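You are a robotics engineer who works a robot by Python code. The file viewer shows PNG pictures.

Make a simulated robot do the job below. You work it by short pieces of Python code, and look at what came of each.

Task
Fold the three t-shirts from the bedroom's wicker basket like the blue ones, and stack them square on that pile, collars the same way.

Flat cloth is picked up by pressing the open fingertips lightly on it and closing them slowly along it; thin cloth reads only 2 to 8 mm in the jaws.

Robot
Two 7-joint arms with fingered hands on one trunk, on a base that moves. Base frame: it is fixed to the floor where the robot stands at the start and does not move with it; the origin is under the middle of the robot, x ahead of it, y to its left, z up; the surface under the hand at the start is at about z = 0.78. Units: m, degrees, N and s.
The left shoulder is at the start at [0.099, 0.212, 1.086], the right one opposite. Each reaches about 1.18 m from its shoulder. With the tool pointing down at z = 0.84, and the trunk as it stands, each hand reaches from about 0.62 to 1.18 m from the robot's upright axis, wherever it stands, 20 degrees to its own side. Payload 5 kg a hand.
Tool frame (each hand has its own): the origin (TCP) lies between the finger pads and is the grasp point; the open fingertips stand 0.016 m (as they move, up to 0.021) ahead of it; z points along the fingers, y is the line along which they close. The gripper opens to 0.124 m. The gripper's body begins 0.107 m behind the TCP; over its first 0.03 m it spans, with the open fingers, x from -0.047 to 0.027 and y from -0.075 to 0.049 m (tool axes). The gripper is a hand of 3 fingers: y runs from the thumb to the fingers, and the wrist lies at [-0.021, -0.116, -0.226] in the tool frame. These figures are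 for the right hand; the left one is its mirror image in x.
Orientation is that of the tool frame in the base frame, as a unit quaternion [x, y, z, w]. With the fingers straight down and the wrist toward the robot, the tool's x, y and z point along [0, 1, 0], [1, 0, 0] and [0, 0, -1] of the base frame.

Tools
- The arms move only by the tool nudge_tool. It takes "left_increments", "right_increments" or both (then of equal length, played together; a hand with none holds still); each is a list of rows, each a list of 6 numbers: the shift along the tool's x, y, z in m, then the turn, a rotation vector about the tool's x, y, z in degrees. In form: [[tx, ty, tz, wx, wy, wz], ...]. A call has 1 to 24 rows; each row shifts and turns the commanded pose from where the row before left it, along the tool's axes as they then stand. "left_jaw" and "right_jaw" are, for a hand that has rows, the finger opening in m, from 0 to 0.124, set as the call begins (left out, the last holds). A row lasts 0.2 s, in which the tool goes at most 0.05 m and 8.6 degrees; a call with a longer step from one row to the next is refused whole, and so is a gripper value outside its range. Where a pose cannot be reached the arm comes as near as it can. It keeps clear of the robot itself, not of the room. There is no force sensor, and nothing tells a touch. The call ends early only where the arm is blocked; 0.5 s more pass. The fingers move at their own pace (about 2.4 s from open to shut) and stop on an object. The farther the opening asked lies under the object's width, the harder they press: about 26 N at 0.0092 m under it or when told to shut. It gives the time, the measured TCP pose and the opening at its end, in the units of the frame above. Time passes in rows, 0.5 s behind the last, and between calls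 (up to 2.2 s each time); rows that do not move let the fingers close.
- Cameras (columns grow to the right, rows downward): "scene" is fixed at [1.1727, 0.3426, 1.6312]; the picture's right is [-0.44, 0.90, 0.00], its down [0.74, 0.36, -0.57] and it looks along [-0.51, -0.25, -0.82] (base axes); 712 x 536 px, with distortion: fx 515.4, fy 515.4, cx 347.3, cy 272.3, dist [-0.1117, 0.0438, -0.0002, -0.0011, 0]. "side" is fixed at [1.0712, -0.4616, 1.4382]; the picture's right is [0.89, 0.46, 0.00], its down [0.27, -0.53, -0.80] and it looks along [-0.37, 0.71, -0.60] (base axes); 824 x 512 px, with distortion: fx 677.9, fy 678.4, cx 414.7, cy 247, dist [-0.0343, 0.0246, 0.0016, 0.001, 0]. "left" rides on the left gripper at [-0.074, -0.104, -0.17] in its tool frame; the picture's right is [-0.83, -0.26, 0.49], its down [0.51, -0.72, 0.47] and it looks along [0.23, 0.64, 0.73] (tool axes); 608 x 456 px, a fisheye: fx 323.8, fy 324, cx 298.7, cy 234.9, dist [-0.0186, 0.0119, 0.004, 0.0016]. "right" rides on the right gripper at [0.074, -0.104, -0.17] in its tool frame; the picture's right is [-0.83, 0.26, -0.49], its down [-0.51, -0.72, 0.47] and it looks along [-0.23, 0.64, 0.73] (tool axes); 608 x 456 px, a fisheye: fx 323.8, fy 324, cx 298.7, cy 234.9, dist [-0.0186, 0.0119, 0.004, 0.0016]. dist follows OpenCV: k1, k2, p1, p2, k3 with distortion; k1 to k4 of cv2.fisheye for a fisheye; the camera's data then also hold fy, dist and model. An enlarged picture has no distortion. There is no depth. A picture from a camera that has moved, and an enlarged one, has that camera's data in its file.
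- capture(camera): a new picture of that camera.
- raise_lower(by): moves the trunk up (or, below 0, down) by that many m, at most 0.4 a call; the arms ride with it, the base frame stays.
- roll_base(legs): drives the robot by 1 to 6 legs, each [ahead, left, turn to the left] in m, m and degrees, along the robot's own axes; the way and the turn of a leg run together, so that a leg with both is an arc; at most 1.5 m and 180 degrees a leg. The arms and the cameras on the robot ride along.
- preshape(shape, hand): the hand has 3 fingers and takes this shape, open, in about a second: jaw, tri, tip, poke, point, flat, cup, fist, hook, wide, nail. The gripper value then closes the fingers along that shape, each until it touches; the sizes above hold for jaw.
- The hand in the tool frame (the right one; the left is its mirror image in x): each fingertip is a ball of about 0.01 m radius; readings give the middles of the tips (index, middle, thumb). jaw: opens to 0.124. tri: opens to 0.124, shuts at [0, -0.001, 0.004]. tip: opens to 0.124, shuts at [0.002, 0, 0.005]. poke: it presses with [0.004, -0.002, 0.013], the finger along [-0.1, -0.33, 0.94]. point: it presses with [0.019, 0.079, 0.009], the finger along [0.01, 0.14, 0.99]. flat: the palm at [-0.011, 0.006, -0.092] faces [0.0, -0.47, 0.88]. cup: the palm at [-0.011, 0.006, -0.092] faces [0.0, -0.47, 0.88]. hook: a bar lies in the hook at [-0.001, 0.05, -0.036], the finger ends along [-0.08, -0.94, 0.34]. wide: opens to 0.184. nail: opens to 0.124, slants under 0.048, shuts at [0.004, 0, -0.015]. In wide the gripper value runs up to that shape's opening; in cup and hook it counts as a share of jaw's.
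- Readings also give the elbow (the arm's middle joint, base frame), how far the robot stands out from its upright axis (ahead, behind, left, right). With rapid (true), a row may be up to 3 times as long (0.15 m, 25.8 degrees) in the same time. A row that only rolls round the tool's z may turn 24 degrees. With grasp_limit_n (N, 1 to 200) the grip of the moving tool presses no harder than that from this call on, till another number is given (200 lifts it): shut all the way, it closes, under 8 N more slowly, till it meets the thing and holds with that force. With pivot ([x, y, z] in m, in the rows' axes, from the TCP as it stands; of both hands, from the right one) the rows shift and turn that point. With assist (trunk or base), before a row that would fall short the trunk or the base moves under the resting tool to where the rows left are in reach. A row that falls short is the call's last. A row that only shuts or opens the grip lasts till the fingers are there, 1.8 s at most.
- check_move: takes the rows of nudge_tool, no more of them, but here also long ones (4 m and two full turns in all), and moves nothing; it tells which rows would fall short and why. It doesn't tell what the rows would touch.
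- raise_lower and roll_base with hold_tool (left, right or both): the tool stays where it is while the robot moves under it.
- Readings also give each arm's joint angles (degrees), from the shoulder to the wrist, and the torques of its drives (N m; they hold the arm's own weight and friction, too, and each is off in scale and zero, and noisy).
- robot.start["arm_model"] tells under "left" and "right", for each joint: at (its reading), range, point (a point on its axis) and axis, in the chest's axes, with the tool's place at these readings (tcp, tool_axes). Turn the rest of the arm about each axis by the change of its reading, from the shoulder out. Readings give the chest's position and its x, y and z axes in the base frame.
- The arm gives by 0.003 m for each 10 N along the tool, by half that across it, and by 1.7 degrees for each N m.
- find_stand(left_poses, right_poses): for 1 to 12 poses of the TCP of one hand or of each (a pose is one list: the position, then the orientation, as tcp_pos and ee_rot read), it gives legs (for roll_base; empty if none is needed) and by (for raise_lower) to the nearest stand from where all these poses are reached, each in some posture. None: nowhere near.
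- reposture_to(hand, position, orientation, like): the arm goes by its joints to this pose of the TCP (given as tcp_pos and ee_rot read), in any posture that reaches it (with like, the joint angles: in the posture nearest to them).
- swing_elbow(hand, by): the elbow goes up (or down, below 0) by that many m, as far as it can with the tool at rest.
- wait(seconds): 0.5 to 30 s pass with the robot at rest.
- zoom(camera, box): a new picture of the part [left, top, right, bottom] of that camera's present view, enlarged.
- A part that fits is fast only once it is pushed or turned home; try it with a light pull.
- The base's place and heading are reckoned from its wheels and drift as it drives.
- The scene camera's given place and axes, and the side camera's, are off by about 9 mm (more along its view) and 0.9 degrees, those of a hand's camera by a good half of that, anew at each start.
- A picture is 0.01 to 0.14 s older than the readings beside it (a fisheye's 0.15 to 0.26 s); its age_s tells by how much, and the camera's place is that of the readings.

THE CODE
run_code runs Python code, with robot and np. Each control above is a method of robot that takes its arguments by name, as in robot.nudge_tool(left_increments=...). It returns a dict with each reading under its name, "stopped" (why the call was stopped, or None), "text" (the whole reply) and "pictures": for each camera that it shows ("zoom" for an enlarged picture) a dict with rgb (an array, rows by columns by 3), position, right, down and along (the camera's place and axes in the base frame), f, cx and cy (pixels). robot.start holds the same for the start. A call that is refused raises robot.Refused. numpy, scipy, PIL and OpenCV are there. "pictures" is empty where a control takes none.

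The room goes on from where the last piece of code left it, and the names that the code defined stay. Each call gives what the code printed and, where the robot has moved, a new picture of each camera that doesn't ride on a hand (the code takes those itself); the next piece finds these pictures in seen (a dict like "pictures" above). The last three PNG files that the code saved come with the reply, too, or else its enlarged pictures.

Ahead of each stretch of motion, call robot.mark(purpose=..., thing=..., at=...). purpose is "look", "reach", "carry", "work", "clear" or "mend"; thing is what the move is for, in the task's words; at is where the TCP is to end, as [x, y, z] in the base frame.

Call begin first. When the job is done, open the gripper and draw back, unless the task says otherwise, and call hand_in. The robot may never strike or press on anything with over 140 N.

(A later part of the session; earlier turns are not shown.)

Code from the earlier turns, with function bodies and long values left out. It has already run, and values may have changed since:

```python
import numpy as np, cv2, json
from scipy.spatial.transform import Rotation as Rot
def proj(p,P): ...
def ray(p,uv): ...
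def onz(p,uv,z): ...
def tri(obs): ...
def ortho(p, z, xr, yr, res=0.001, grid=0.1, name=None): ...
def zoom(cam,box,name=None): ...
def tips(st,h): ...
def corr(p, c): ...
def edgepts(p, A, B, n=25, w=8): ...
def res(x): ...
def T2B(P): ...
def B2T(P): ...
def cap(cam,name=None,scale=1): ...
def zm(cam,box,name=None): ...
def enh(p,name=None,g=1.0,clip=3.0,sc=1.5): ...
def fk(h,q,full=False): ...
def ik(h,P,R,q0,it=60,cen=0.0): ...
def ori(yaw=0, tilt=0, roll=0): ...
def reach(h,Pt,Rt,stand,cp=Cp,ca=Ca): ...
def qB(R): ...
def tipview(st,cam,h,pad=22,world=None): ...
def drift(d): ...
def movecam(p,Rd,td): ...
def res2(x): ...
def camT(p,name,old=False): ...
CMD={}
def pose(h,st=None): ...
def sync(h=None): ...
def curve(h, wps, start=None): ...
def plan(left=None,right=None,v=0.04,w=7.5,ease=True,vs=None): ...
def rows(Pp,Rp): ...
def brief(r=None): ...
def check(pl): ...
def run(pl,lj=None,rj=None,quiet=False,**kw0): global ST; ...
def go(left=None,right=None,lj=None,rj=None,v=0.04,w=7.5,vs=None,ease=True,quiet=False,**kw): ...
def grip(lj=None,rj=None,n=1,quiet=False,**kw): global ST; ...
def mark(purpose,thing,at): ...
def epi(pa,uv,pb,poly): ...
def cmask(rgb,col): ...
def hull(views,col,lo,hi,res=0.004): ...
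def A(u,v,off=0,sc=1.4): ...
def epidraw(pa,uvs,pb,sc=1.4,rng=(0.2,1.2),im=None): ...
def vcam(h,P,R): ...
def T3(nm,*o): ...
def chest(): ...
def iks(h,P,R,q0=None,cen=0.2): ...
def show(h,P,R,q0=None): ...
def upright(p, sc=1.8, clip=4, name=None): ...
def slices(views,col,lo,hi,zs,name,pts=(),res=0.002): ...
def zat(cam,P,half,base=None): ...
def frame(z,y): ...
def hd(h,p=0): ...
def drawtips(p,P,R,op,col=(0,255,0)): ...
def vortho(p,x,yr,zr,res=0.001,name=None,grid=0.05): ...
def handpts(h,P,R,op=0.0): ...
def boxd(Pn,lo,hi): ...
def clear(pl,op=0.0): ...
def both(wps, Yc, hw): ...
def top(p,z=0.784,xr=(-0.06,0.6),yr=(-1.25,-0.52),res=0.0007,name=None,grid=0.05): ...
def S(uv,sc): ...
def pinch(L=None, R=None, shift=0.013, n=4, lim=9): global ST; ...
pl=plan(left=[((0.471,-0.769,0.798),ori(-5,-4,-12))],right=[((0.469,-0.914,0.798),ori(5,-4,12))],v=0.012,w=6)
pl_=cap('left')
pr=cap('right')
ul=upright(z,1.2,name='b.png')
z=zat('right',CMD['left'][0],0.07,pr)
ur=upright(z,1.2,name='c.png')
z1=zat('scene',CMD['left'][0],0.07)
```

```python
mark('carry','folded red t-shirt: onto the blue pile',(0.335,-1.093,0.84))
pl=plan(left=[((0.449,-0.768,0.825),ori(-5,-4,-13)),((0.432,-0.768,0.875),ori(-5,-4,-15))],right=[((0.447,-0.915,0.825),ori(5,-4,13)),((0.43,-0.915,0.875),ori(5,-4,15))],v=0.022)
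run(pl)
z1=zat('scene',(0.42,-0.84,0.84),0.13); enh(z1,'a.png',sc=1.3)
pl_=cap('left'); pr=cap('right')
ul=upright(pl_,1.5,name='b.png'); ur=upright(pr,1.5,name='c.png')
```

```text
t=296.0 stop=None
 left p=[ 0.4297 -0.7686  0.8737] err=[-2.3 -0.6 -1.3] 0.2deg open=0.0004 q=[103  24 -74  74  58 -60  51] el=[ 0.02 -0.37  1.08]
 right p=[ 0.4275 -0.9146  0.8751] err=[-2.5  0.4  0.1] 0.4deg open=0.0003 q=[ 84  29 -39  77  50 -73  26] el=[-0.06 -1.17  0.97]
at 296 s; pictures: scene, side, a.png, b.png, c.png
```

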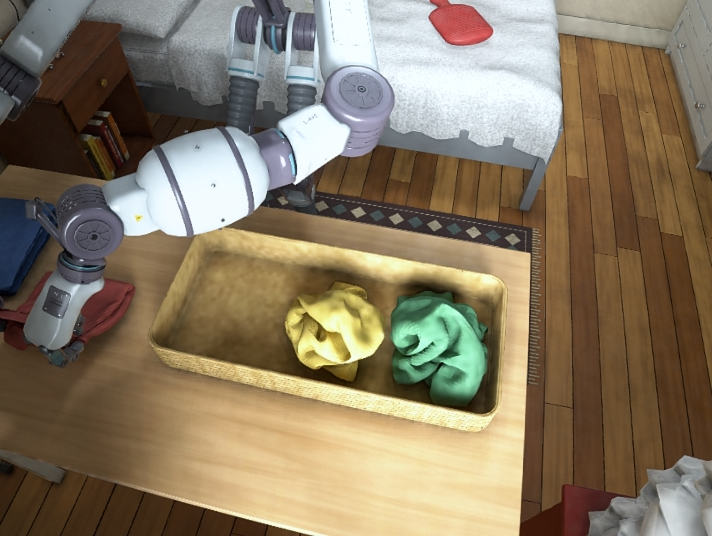

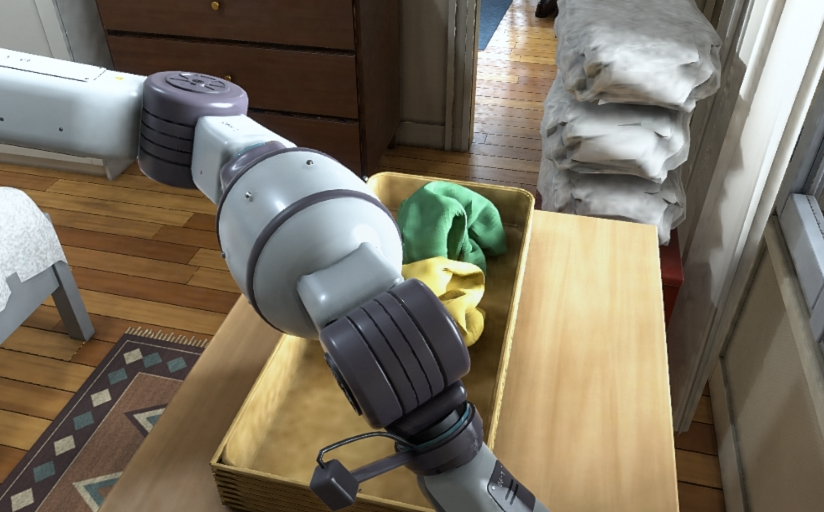

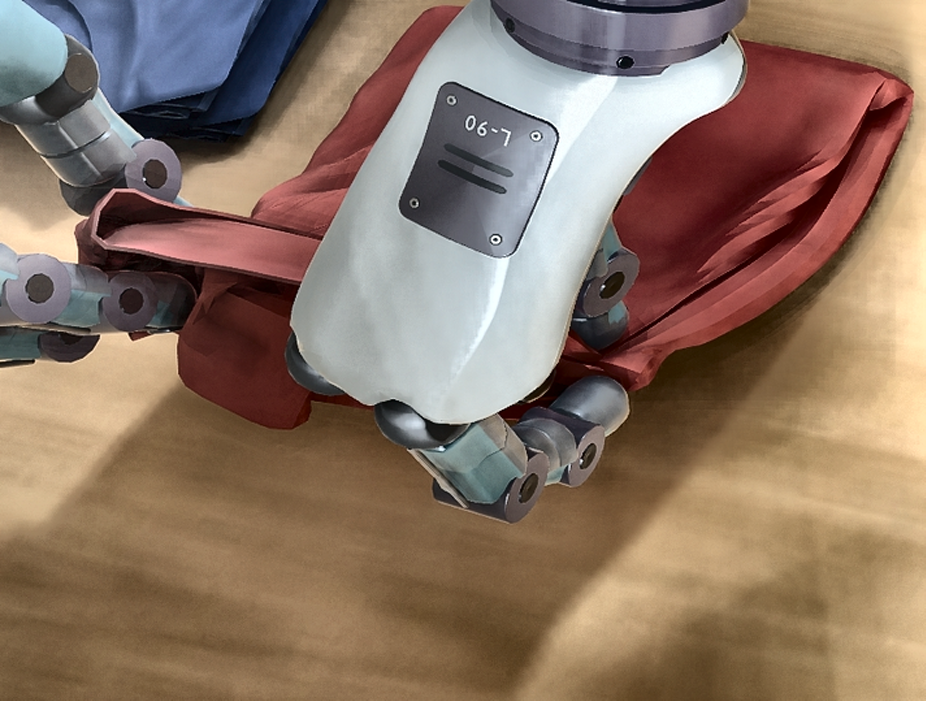

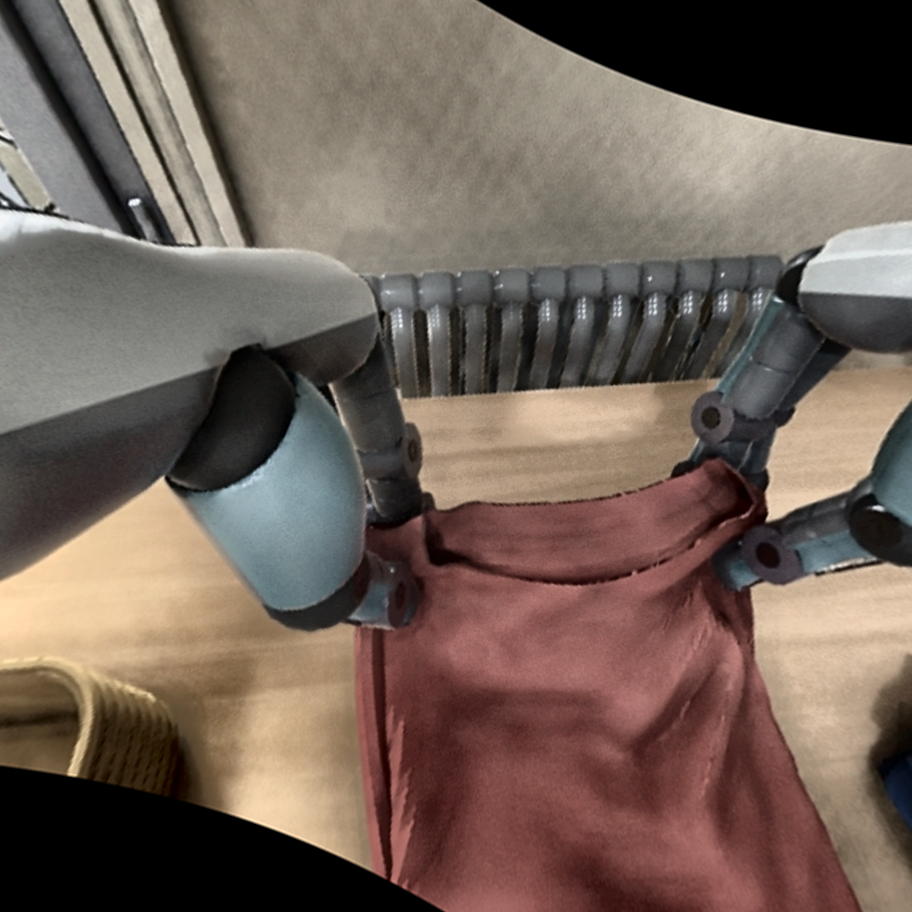

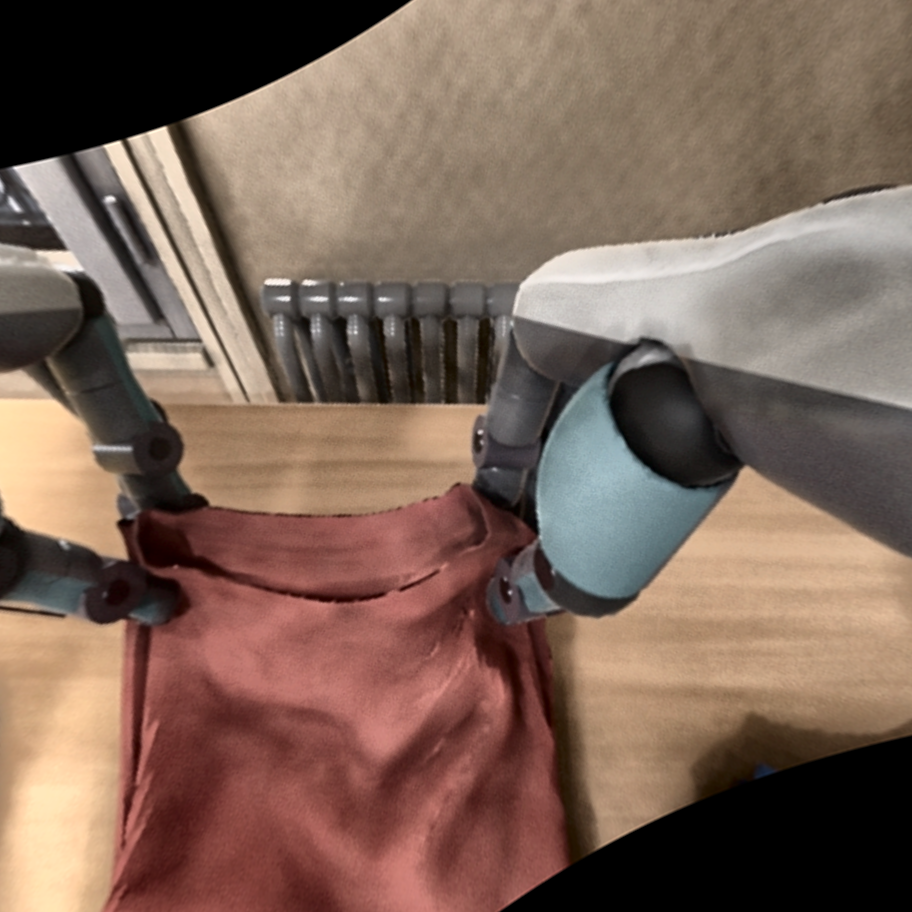

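```python
def two(wps,hw,Yoff=0):
    # wps: (x,Yc,z,yaw,tilt,roll)
    return dict(left=[((x,y+hw,z),ori(-ya,ti,-ro)) for x,y,z,ya,ti,ro in wps],right=[((x,y-hw,z),ori(ya,ti,ro)) for x,y,z,ya,ti,ro in wps])
W=two([(0.385,-0.843,0.96,6,-3,16),(0.315,-0.865,1.035,8,-2,17),(0.22,-0.98,1.055,8,-2,17),(0.135,-1.094,1.035,8,-4,17)],0.0735)
pl=plan(**W,vs=[0.03,0.032,0.032,0.028]); clear(pl); check(pl)
for h in ('left','right'): show(h,*W[h][-1])
show('left',(0.31,-1.02,0.835),ori(-5,-10,-14)); show('right',(0.31,-1.167,0.835),ori(5,-10,14))
```

```text
left clear: basket 0.100@1 table 0.075 pile 0.197 arm 0.157 ikerr 0.000 end q [112  10 -76 107  53 -87  89]
right clear: basket 0.245@0 table 0.075 pile 0.097 arm 0.130 ikerr 0.000 end q [ 52  70  -2 114  85 -79  23]
hand-hand 0.062@0
check: every row is in reach
left fingertips at the last pose, as now bent (base frame): [[0.793, -0.554, 1.033], [0.794, -0.53, 1.025], [0.772, -0.547, 1.033]]
right fingertips at the last pose, as now bent (base frame): [[0.829, -0.674, 1.033], [0.835, -0.698, 1.026], [0.811, -0.691, 1.033]]
left [ 0.14 -1.02  1.03] e=0.0001 [117  11 -81 107  57 -82  93] el [ 0.06 -0.48  1.18] wr [ 0.05 -0.92  1.25]
right [ 0.14 -1.17  1.03] e=0.0000 [ 56  79 -13 114  90 -70  24] el [-0.35 -1.43  1.13] wr [ 0.05 -1.27  1.25]
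left [ 0.31 -1.02  0.84] e=0.0000 [101   4 -80  73  51 -69  68] el [ 0.04 -0.54  1.06] wr [ 0.24 -0.93  1.06]
right [ 0.31 -1.17  0.84] e=0.0000 [ 74  53 -36  83  71 -71  12] el [-0.19 -1.33  1.01] wr [ 0.24 -1.25  1.06]
at 296 s; pictures: scene, side
```

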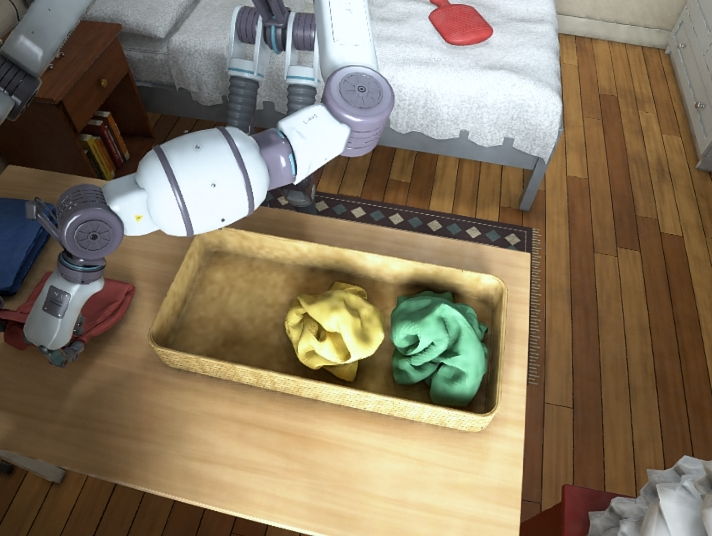

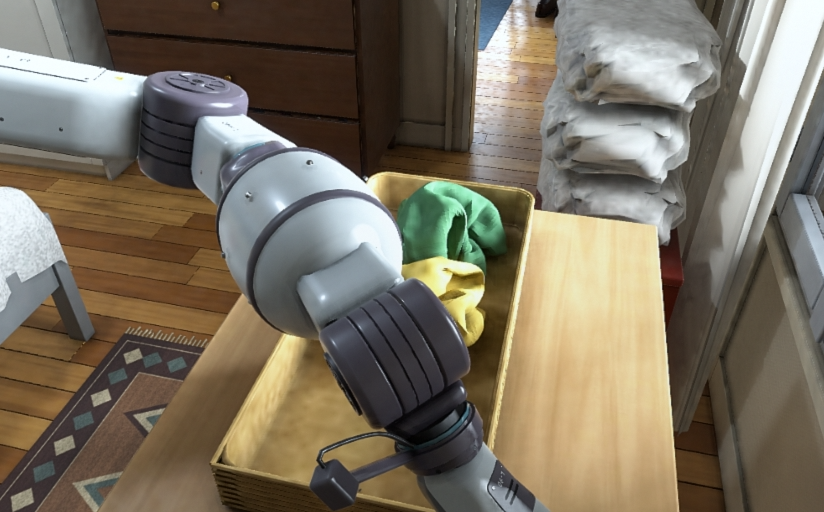

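```python
W=two([(0.385,-0.843,0.96,6,-3,16),(0.315,-0.862,1.04,8,-2,17),(0.22,-0.98,1.06,8,-2,17),(0.138,-1.094,1.043,8,-4,17)],0.0735)
pl=plan(**W,vs=[0.03,0.032,0.032,0.028]); run(pl)
pl_=cap('left'); pr=cap('right'); ps=cap('scene')
ul=upright(pl_,1.5,name='b.png'); ur=upright(pr,1.5,name='c.png')
z1=zm('scene',[0,60,150,300]); enh(z1,'a.png',sc=1.5)
```

```text
t=300.9 stop=None
 left p=[ 0.1361 -1.0193  1.0415] err=[-1.9  1.2 -1.5] 0.3deg open=0.0004 q=[112  10 -75 107  54 -87  89] el=[ 0.05 -0.49  1.15]
 right p=[ 0.1351 -1.1671  1.045 ] err=[-2.9  0.4  2. ] 0.5deg open=0.0003 q=[ 53  69  -2 114  84 -82  24] el=[-0.32 -1.4   1.06]
at 301 s; pictures: scene, side, b.png, c.png, a.png
```

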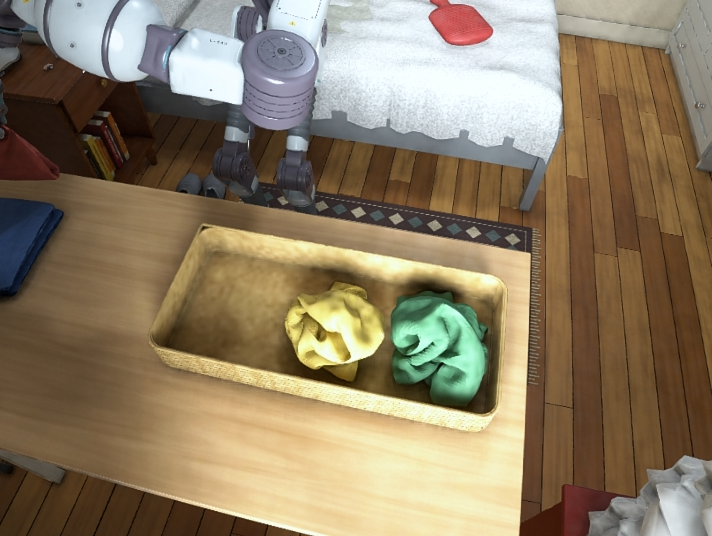

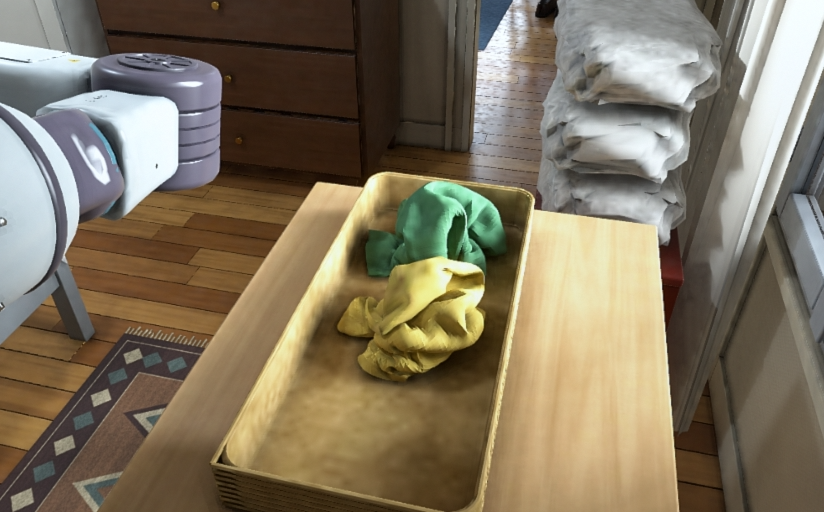

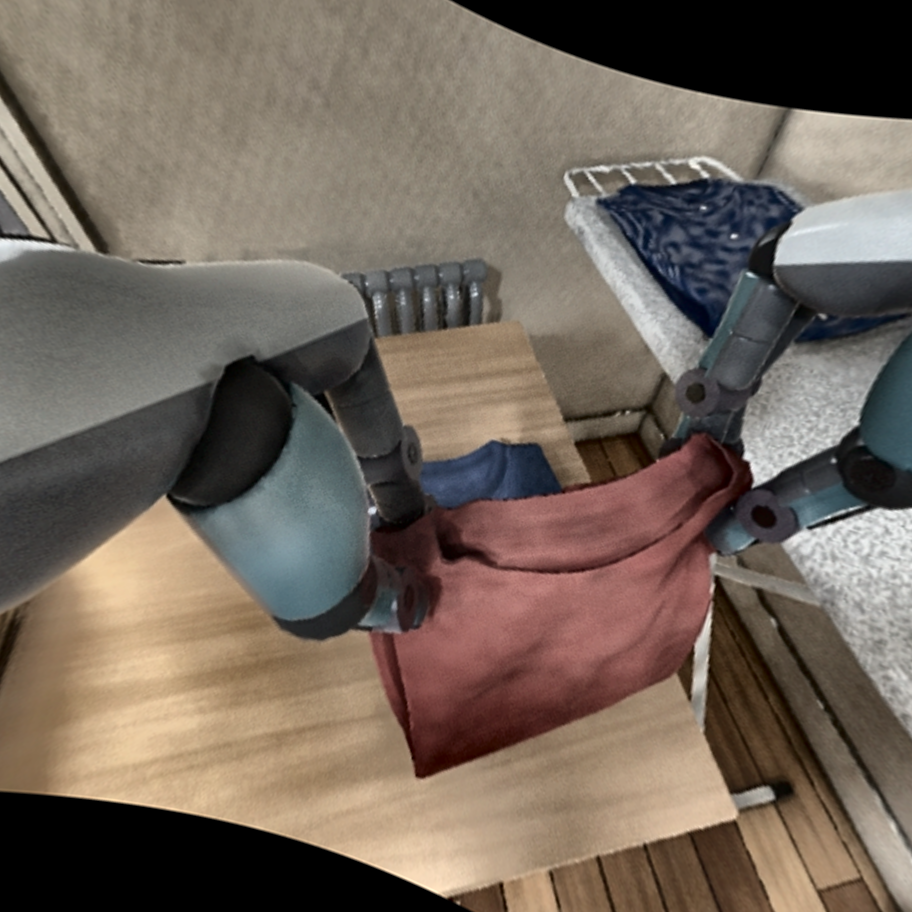

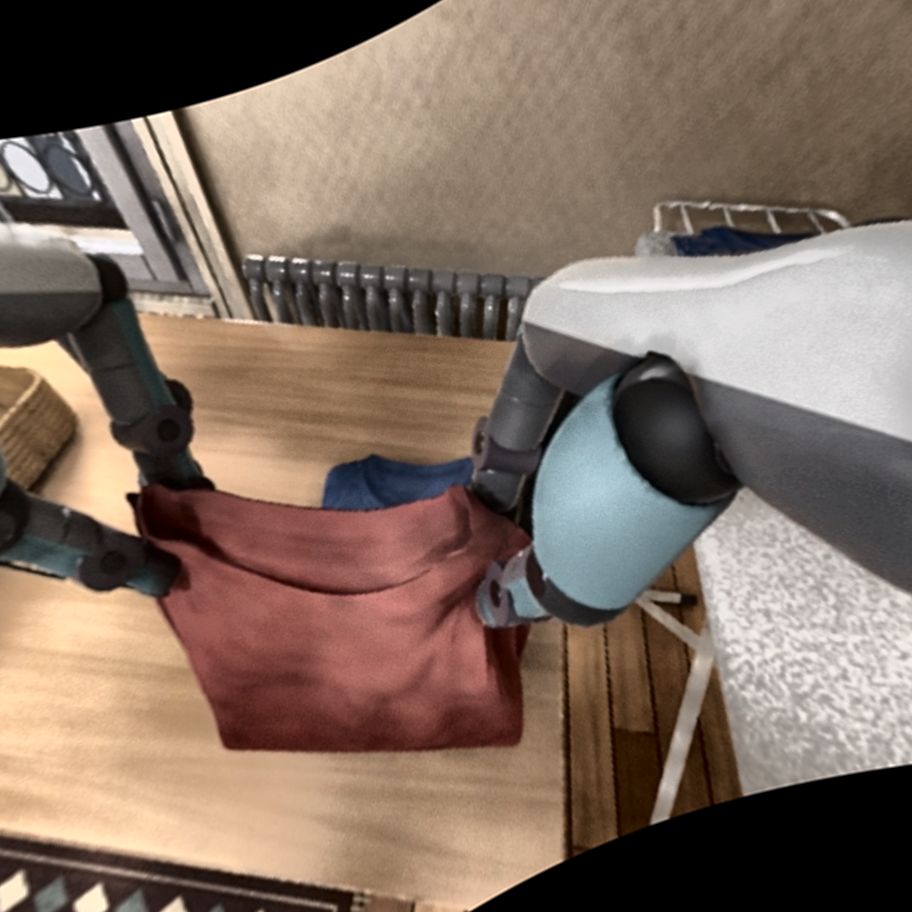

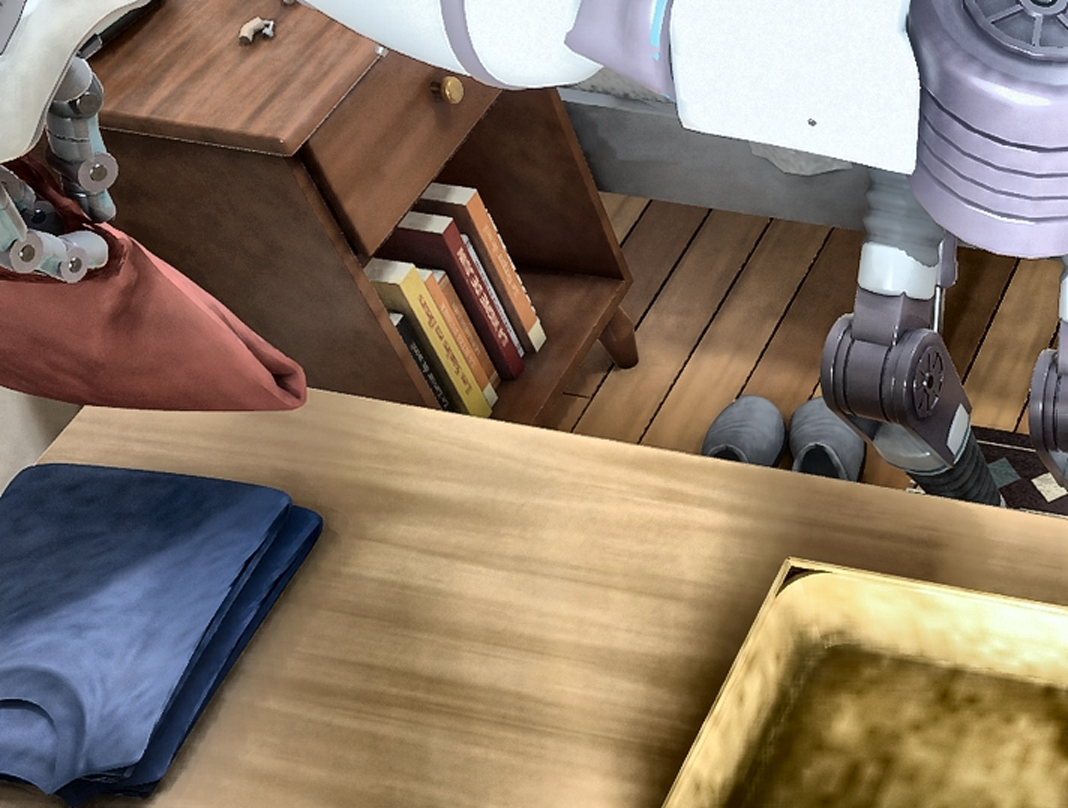

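```python
print(tri([(ul,(420,777)),(ur,(226,748)),(z1,S((303,402),1.5))]))
print(tri([(ul,(672,676)),(ur,(520,743))]))
for uv in [(288,492),(322,520),(35,465),(160,790),(140,765),(50,793)]: print(uv,onz(z1,S(uv,1.5),0.808).round(3),onz(z1,S(uv,1.5),0.79).round(3))
```

```text
(array([ 0.07064962, -1.00568764,  0.85811199]), [0.0038, 0.0058, 0.0076])
(array([ 0.09271947, -1.19630243,  0.85907675]), [0.001, 0.001])
(288, 492) [[ 0.116 -1.023  0.808]] [[ 0.103 -1.041  0.79 ]]
(322, 520) [[ 0.133 -0.988  0.808]] [[ 0.12  -1.005  0.79 ]]
(35, 465) [[ 0.131 -1.203  0.808]] [[ 0.118 -1.224  0.79 ]]
(160, 790) [[ 0.342 -0.97   0.808]] [[ 0.335 -0.986  0.79 ]]
(140, 765) [[ 0.329 -0.991  0.808]] [[ 0.321 -1.008  0.79 ]]
(50, 793) [[ 0.358 -1.031  0.808]] [[ 0.351 -1.049  0.79 ]]
at 301 s; pictures: none, as the robot has not moved
```

```python
def two2(wps,hw):
    # (x,Yc,z,yaw,tilt,roll,heading of the pair)
    L=[];R=[]
    for x,y,z,ya,ti,ro,hh in wps:
        d=np.array([-np.sin(np.radians(hh)),np.cos(np.radians(hh))])*hw; Rz=Rot.from_euler('z',hh,degrees=True)
        L.append(((x+d[0],y+d[1],z),Rz*ori(-ya,ti,-ro))); R.append(((x-d[0],y-d[1],z),Rz*ori(ya,ti,ro)))
    return dict(left=L,right=R)
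from scipy.spatial.transform import Rotation as Rot
W=two2([(0.178,-1.094,1.012,8,-4,16,0),(0.235,-1.091,0.965,7,-5,15,2),(0.29,-1.087,0.90,6,-6,14,3),(0.316,-1.085,0.84,5,-8,13,3)],0.0735)
pl=plan(**W,vs=[0.022,0.028,0.028,0.02]); clear(pl); check(pl)
```

```text
left clear: basket 0.292@13 table 0.040 pile 0.003 arm 0.146 ikerr 0.000 end q [103   5 -83  75  49 -69  75]
right clear: basket 0.484@13 table 0.040 pile 0.003 arm 0.161 ikerr 0.000 end q [ 70  47 -25  83  64 -76   7]
hand-hand 0.049@13
check: every row is in reach
left fingertips at the last pose, as now bent (base frame): [[0.964, -0.505, 0.837], [0.962, -0.479, 0.831], [0.942, -0.499, 0.839]]
right fingertips at the last pose, as now bent (base frame): [[1.006, -0.623, 0.836], [1.012, -0.647, 0.831], [0.988, -0.64, 0.838]]
at 301 s; pictures: scene, side
```

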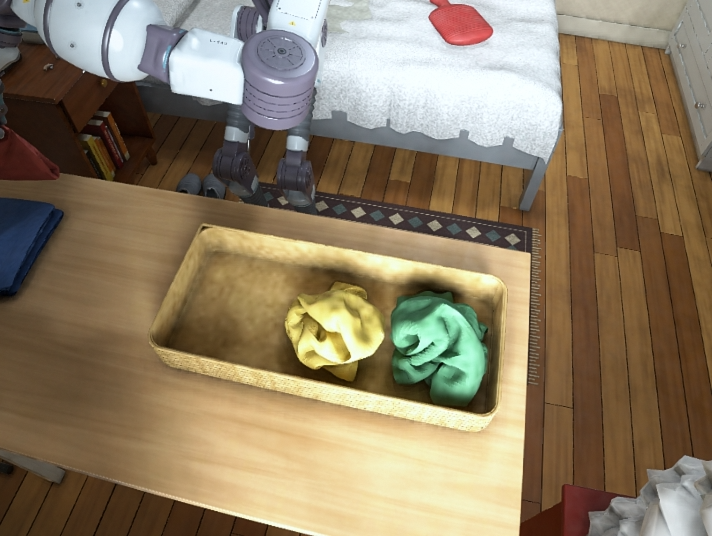

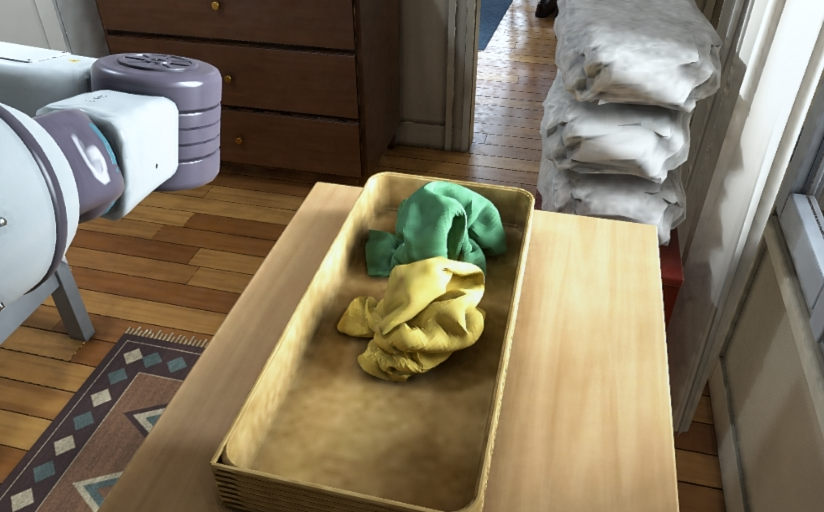

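```python
run(pl)
pl_=cap('left'); pr=cap('right')
top(pl_,0.815,xr=(0.05,0.45),yr=(-1.27,-0.92),res=0.0005,name='b.png')
top(pr,0.815,xr=(0.05,0.45),yr=(-1.27,-0.92),res=0.0005,name='c.png')
z1=zm('scene',[0,150,130,320]); enh(z1,'a.png',sc=1.5)
```

```text
t=304.0 stop=None
 left p=[ 0.31   -1.0113  0.8429] err=[-2.1  0.3  2.9] 0.4deg open=0.0004 q=[104   5 -83  75  50 -69  75] el=[ 0.04 -0.53  1.07]
 right p=[ 0.3166 -1.1587  0.8439] err=[-3.3 -0.3  3.9] 0.3deg open=0.0003 q=[ 70  48 -24  84  64 -76   7] el=[-0.18 -1.3   0.97]
at 304 s; pictures: scene, side, b.png, c.png, a.png
```

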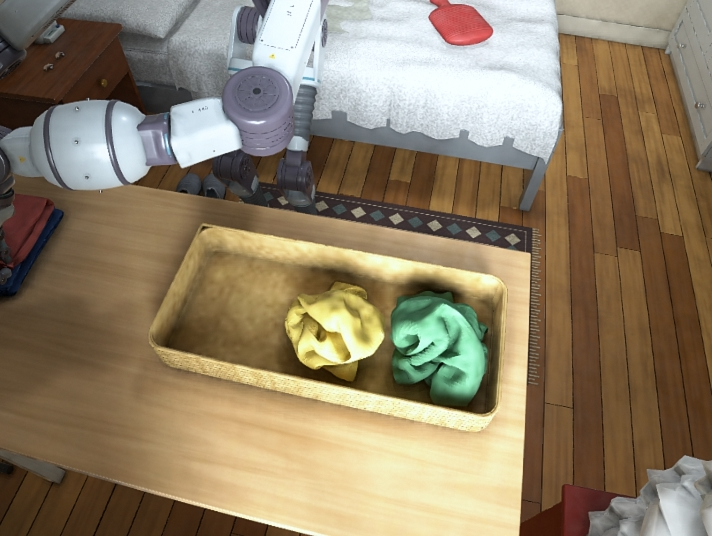

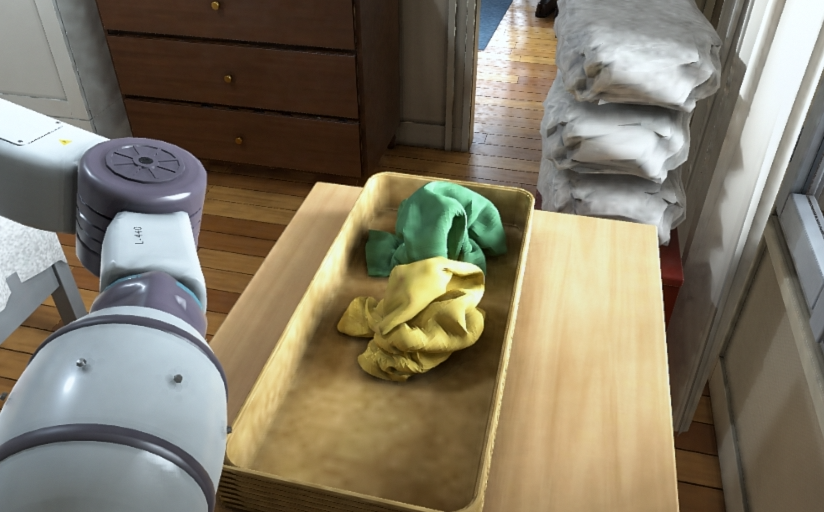

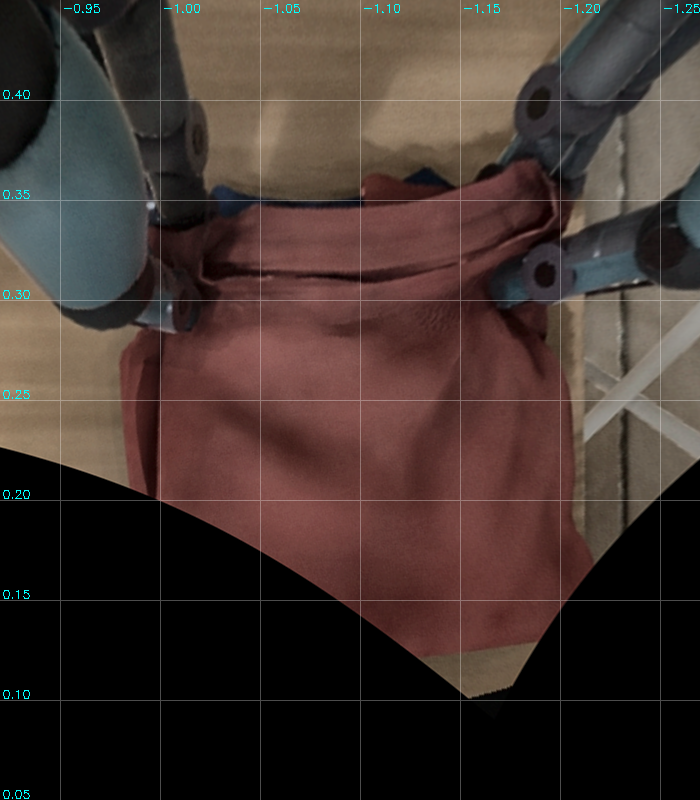

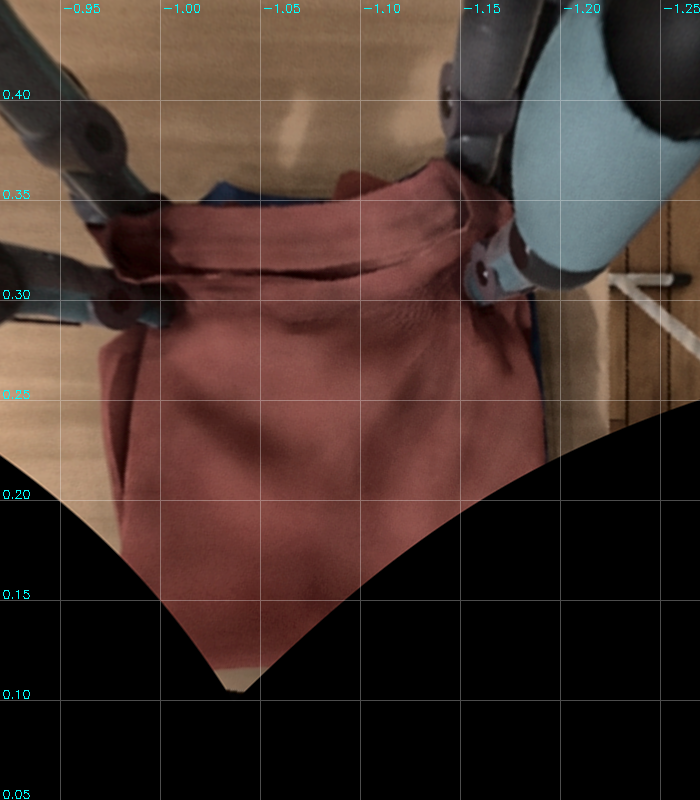

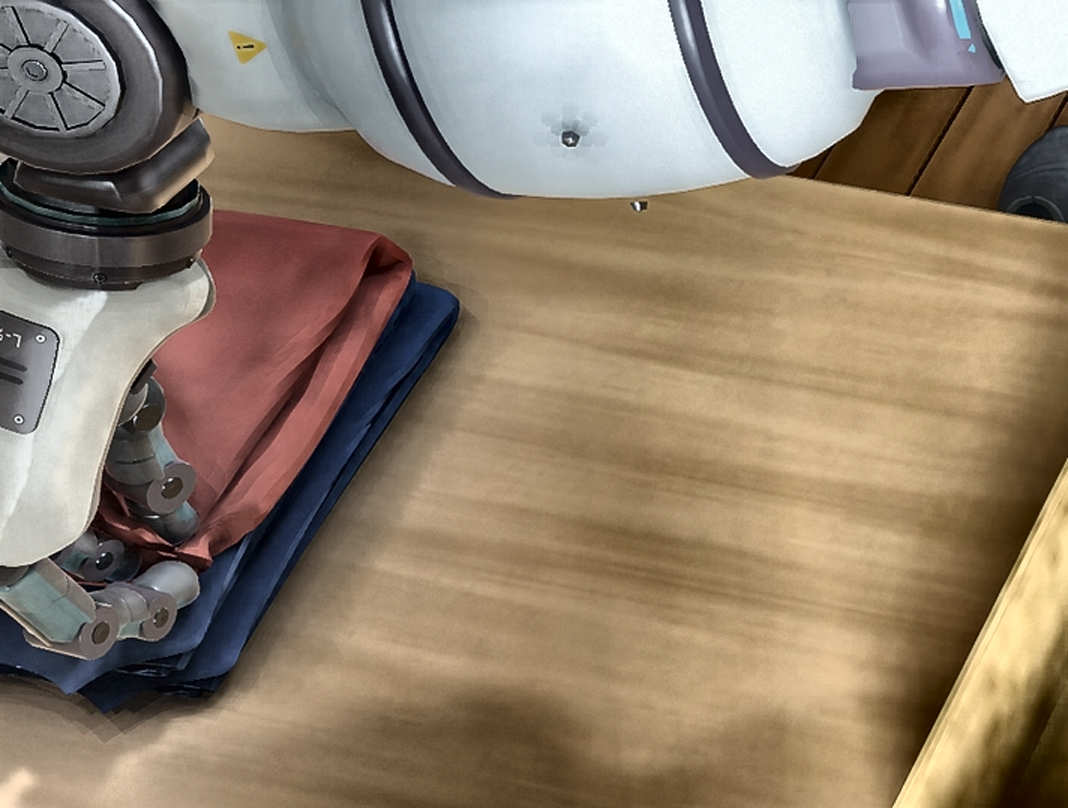

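```python
mark('clear','folded red t-shirt',(0.36,-1.085,0.92))
grip(lj=0.05,rj=0.05,n=3,quiet=True)
pl_=cap('left'); pr=cap('right')
ul=upright(pl_,1.5,name='b.png'); ur=upright(pr,1.5,name='c.png')
z1=zm('scene',[0,190,80,310]); enh(z1,'a.png',sc=1.5); brief()
```

```text
t=306.7 stop=None
 left p=[ 0.3101 -1.0115  0.8398] err=[-2.   0.1 -0.2] 0.3deg open=0.0503 q=[104   5 -83  75  49 -69  75] el=[ 0.04 -0.53  1.07]
 right p=[ 0.3178 -1.1594  0.8437] err=[-2.  -1.   3.7] 0.5deg open=0.0406 q=[ 70  48 -25  83  64 -76   7] el=[-0.18 -1.3   0.96]
at 307 s; pictures: scene, side, b.png, c.png, a.png
```

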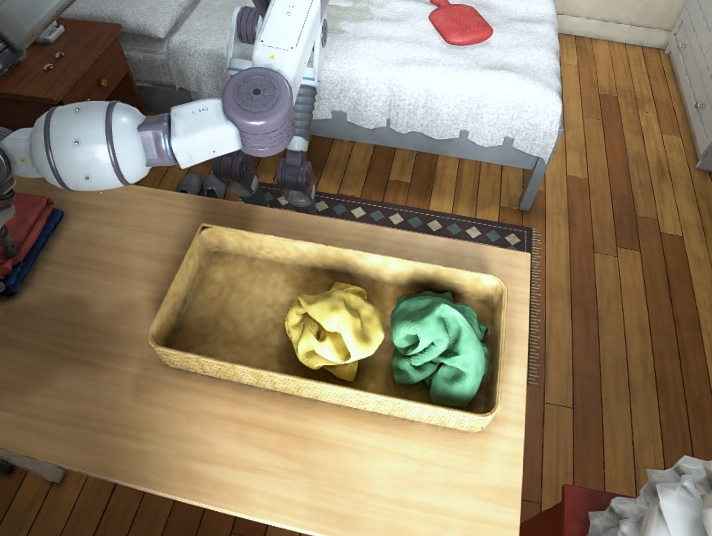

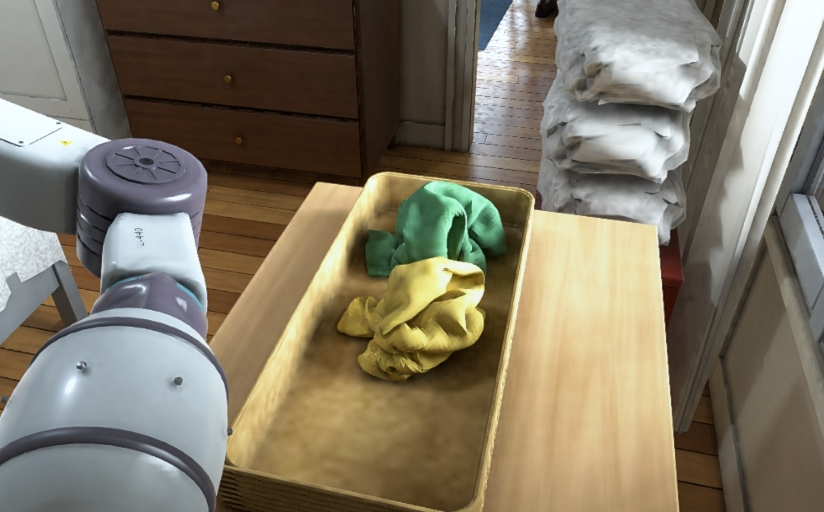

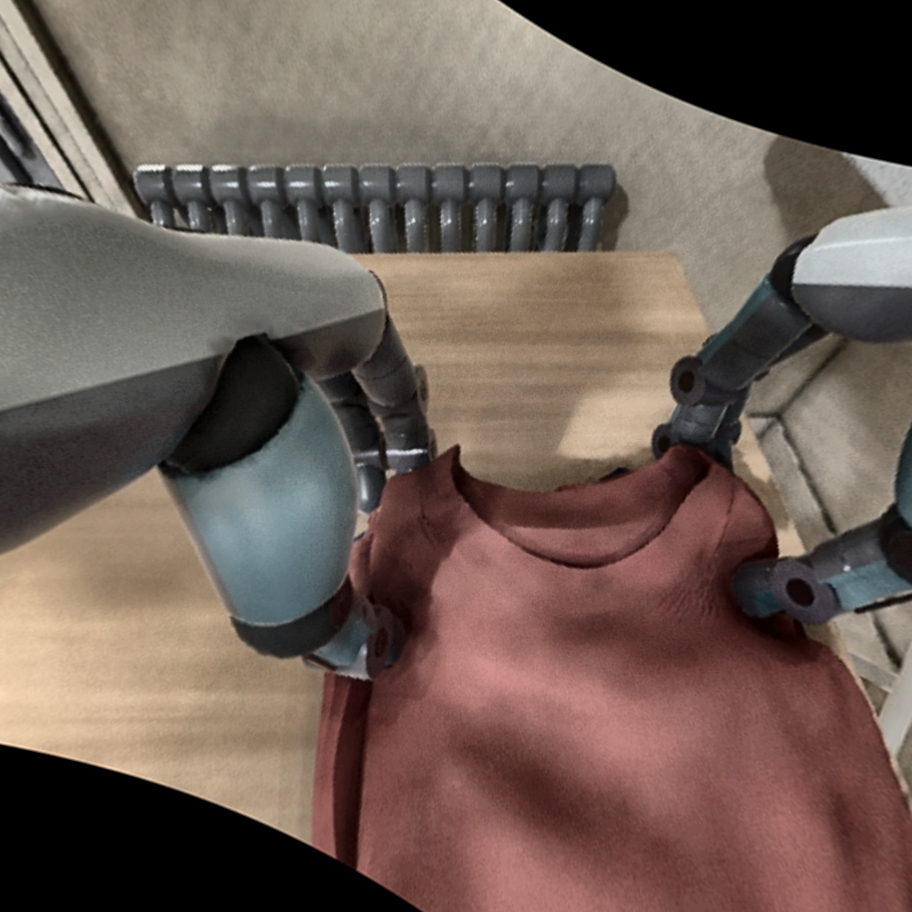

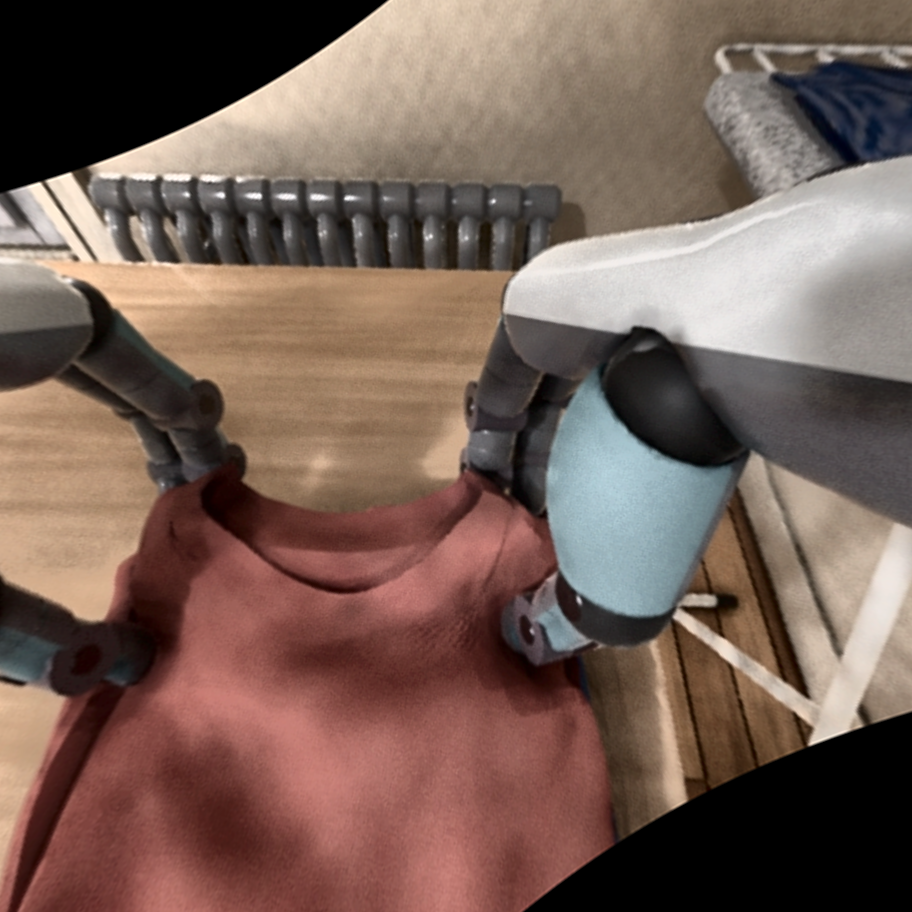

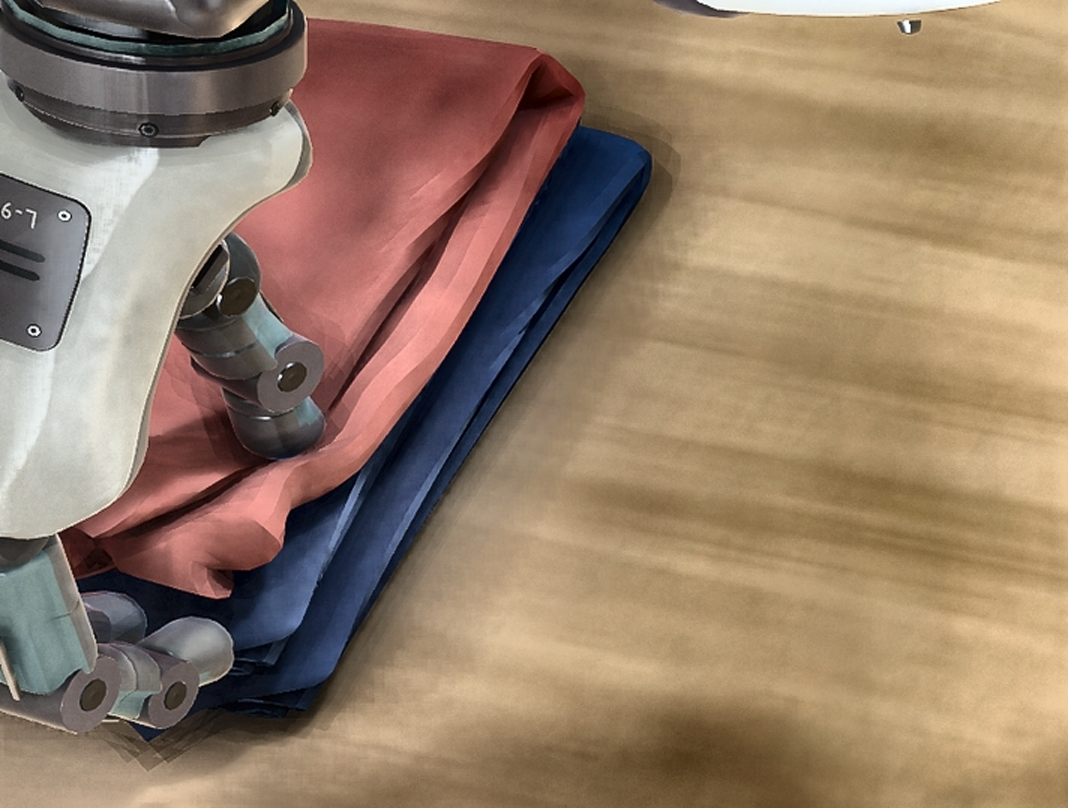

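```python
W=two2([(0.338,-1.084,0.853,5,-8,13,3),(0.368,-1.082,0.872,5,-6,14,3),(0.385,-1.075,0.93,6,0,16,3)],0.0735)
pl=plan(**W,vs=[0.016,0.022,0.03]); clear(pl,0.05); run(pl)
pl_=cap('left'); pr=cap('right')
ul=upright(pl_,1.5,name='b.png'); ur=upright(pr,1.5,name='c.png')
z1=zm('scene',[0,190,80,310]); enh(z1,'a.png',sc=1.5)
```

```text
left clear: basket 0.292@0 table 0.036 pile -0.001 arm 0.146 ikerr 0.000 end q [108   5 -80  72  48 -66  72]
right clear: basket 0.476@6 table 0.036 pile -0.001 arm 0.159 ikerr 0.000 end q [ 79  43 -24  76  65 -75   5]
hand-hand 0.049@2
t=309.2 stop=None
 left p=[ 0.3786 -1.0006  0.9302] err=[-2.6  1.   0.2] 0.4deg open=0.0513 q=[108   6 -79  72  48 -66  72] el=[ 0.05 -0.53  1.11]
 right p=[ 0.3859 -1.1487  0.9324] err=[-3.  -0.3  2.4] 0.1deg open=0.0494 q=[ 79  44 -24  77  65 -75   6] el=[-0.13 -1.28  0.99]
at 309 s; pictures: scene, side, b.png, c.png, a.png
```

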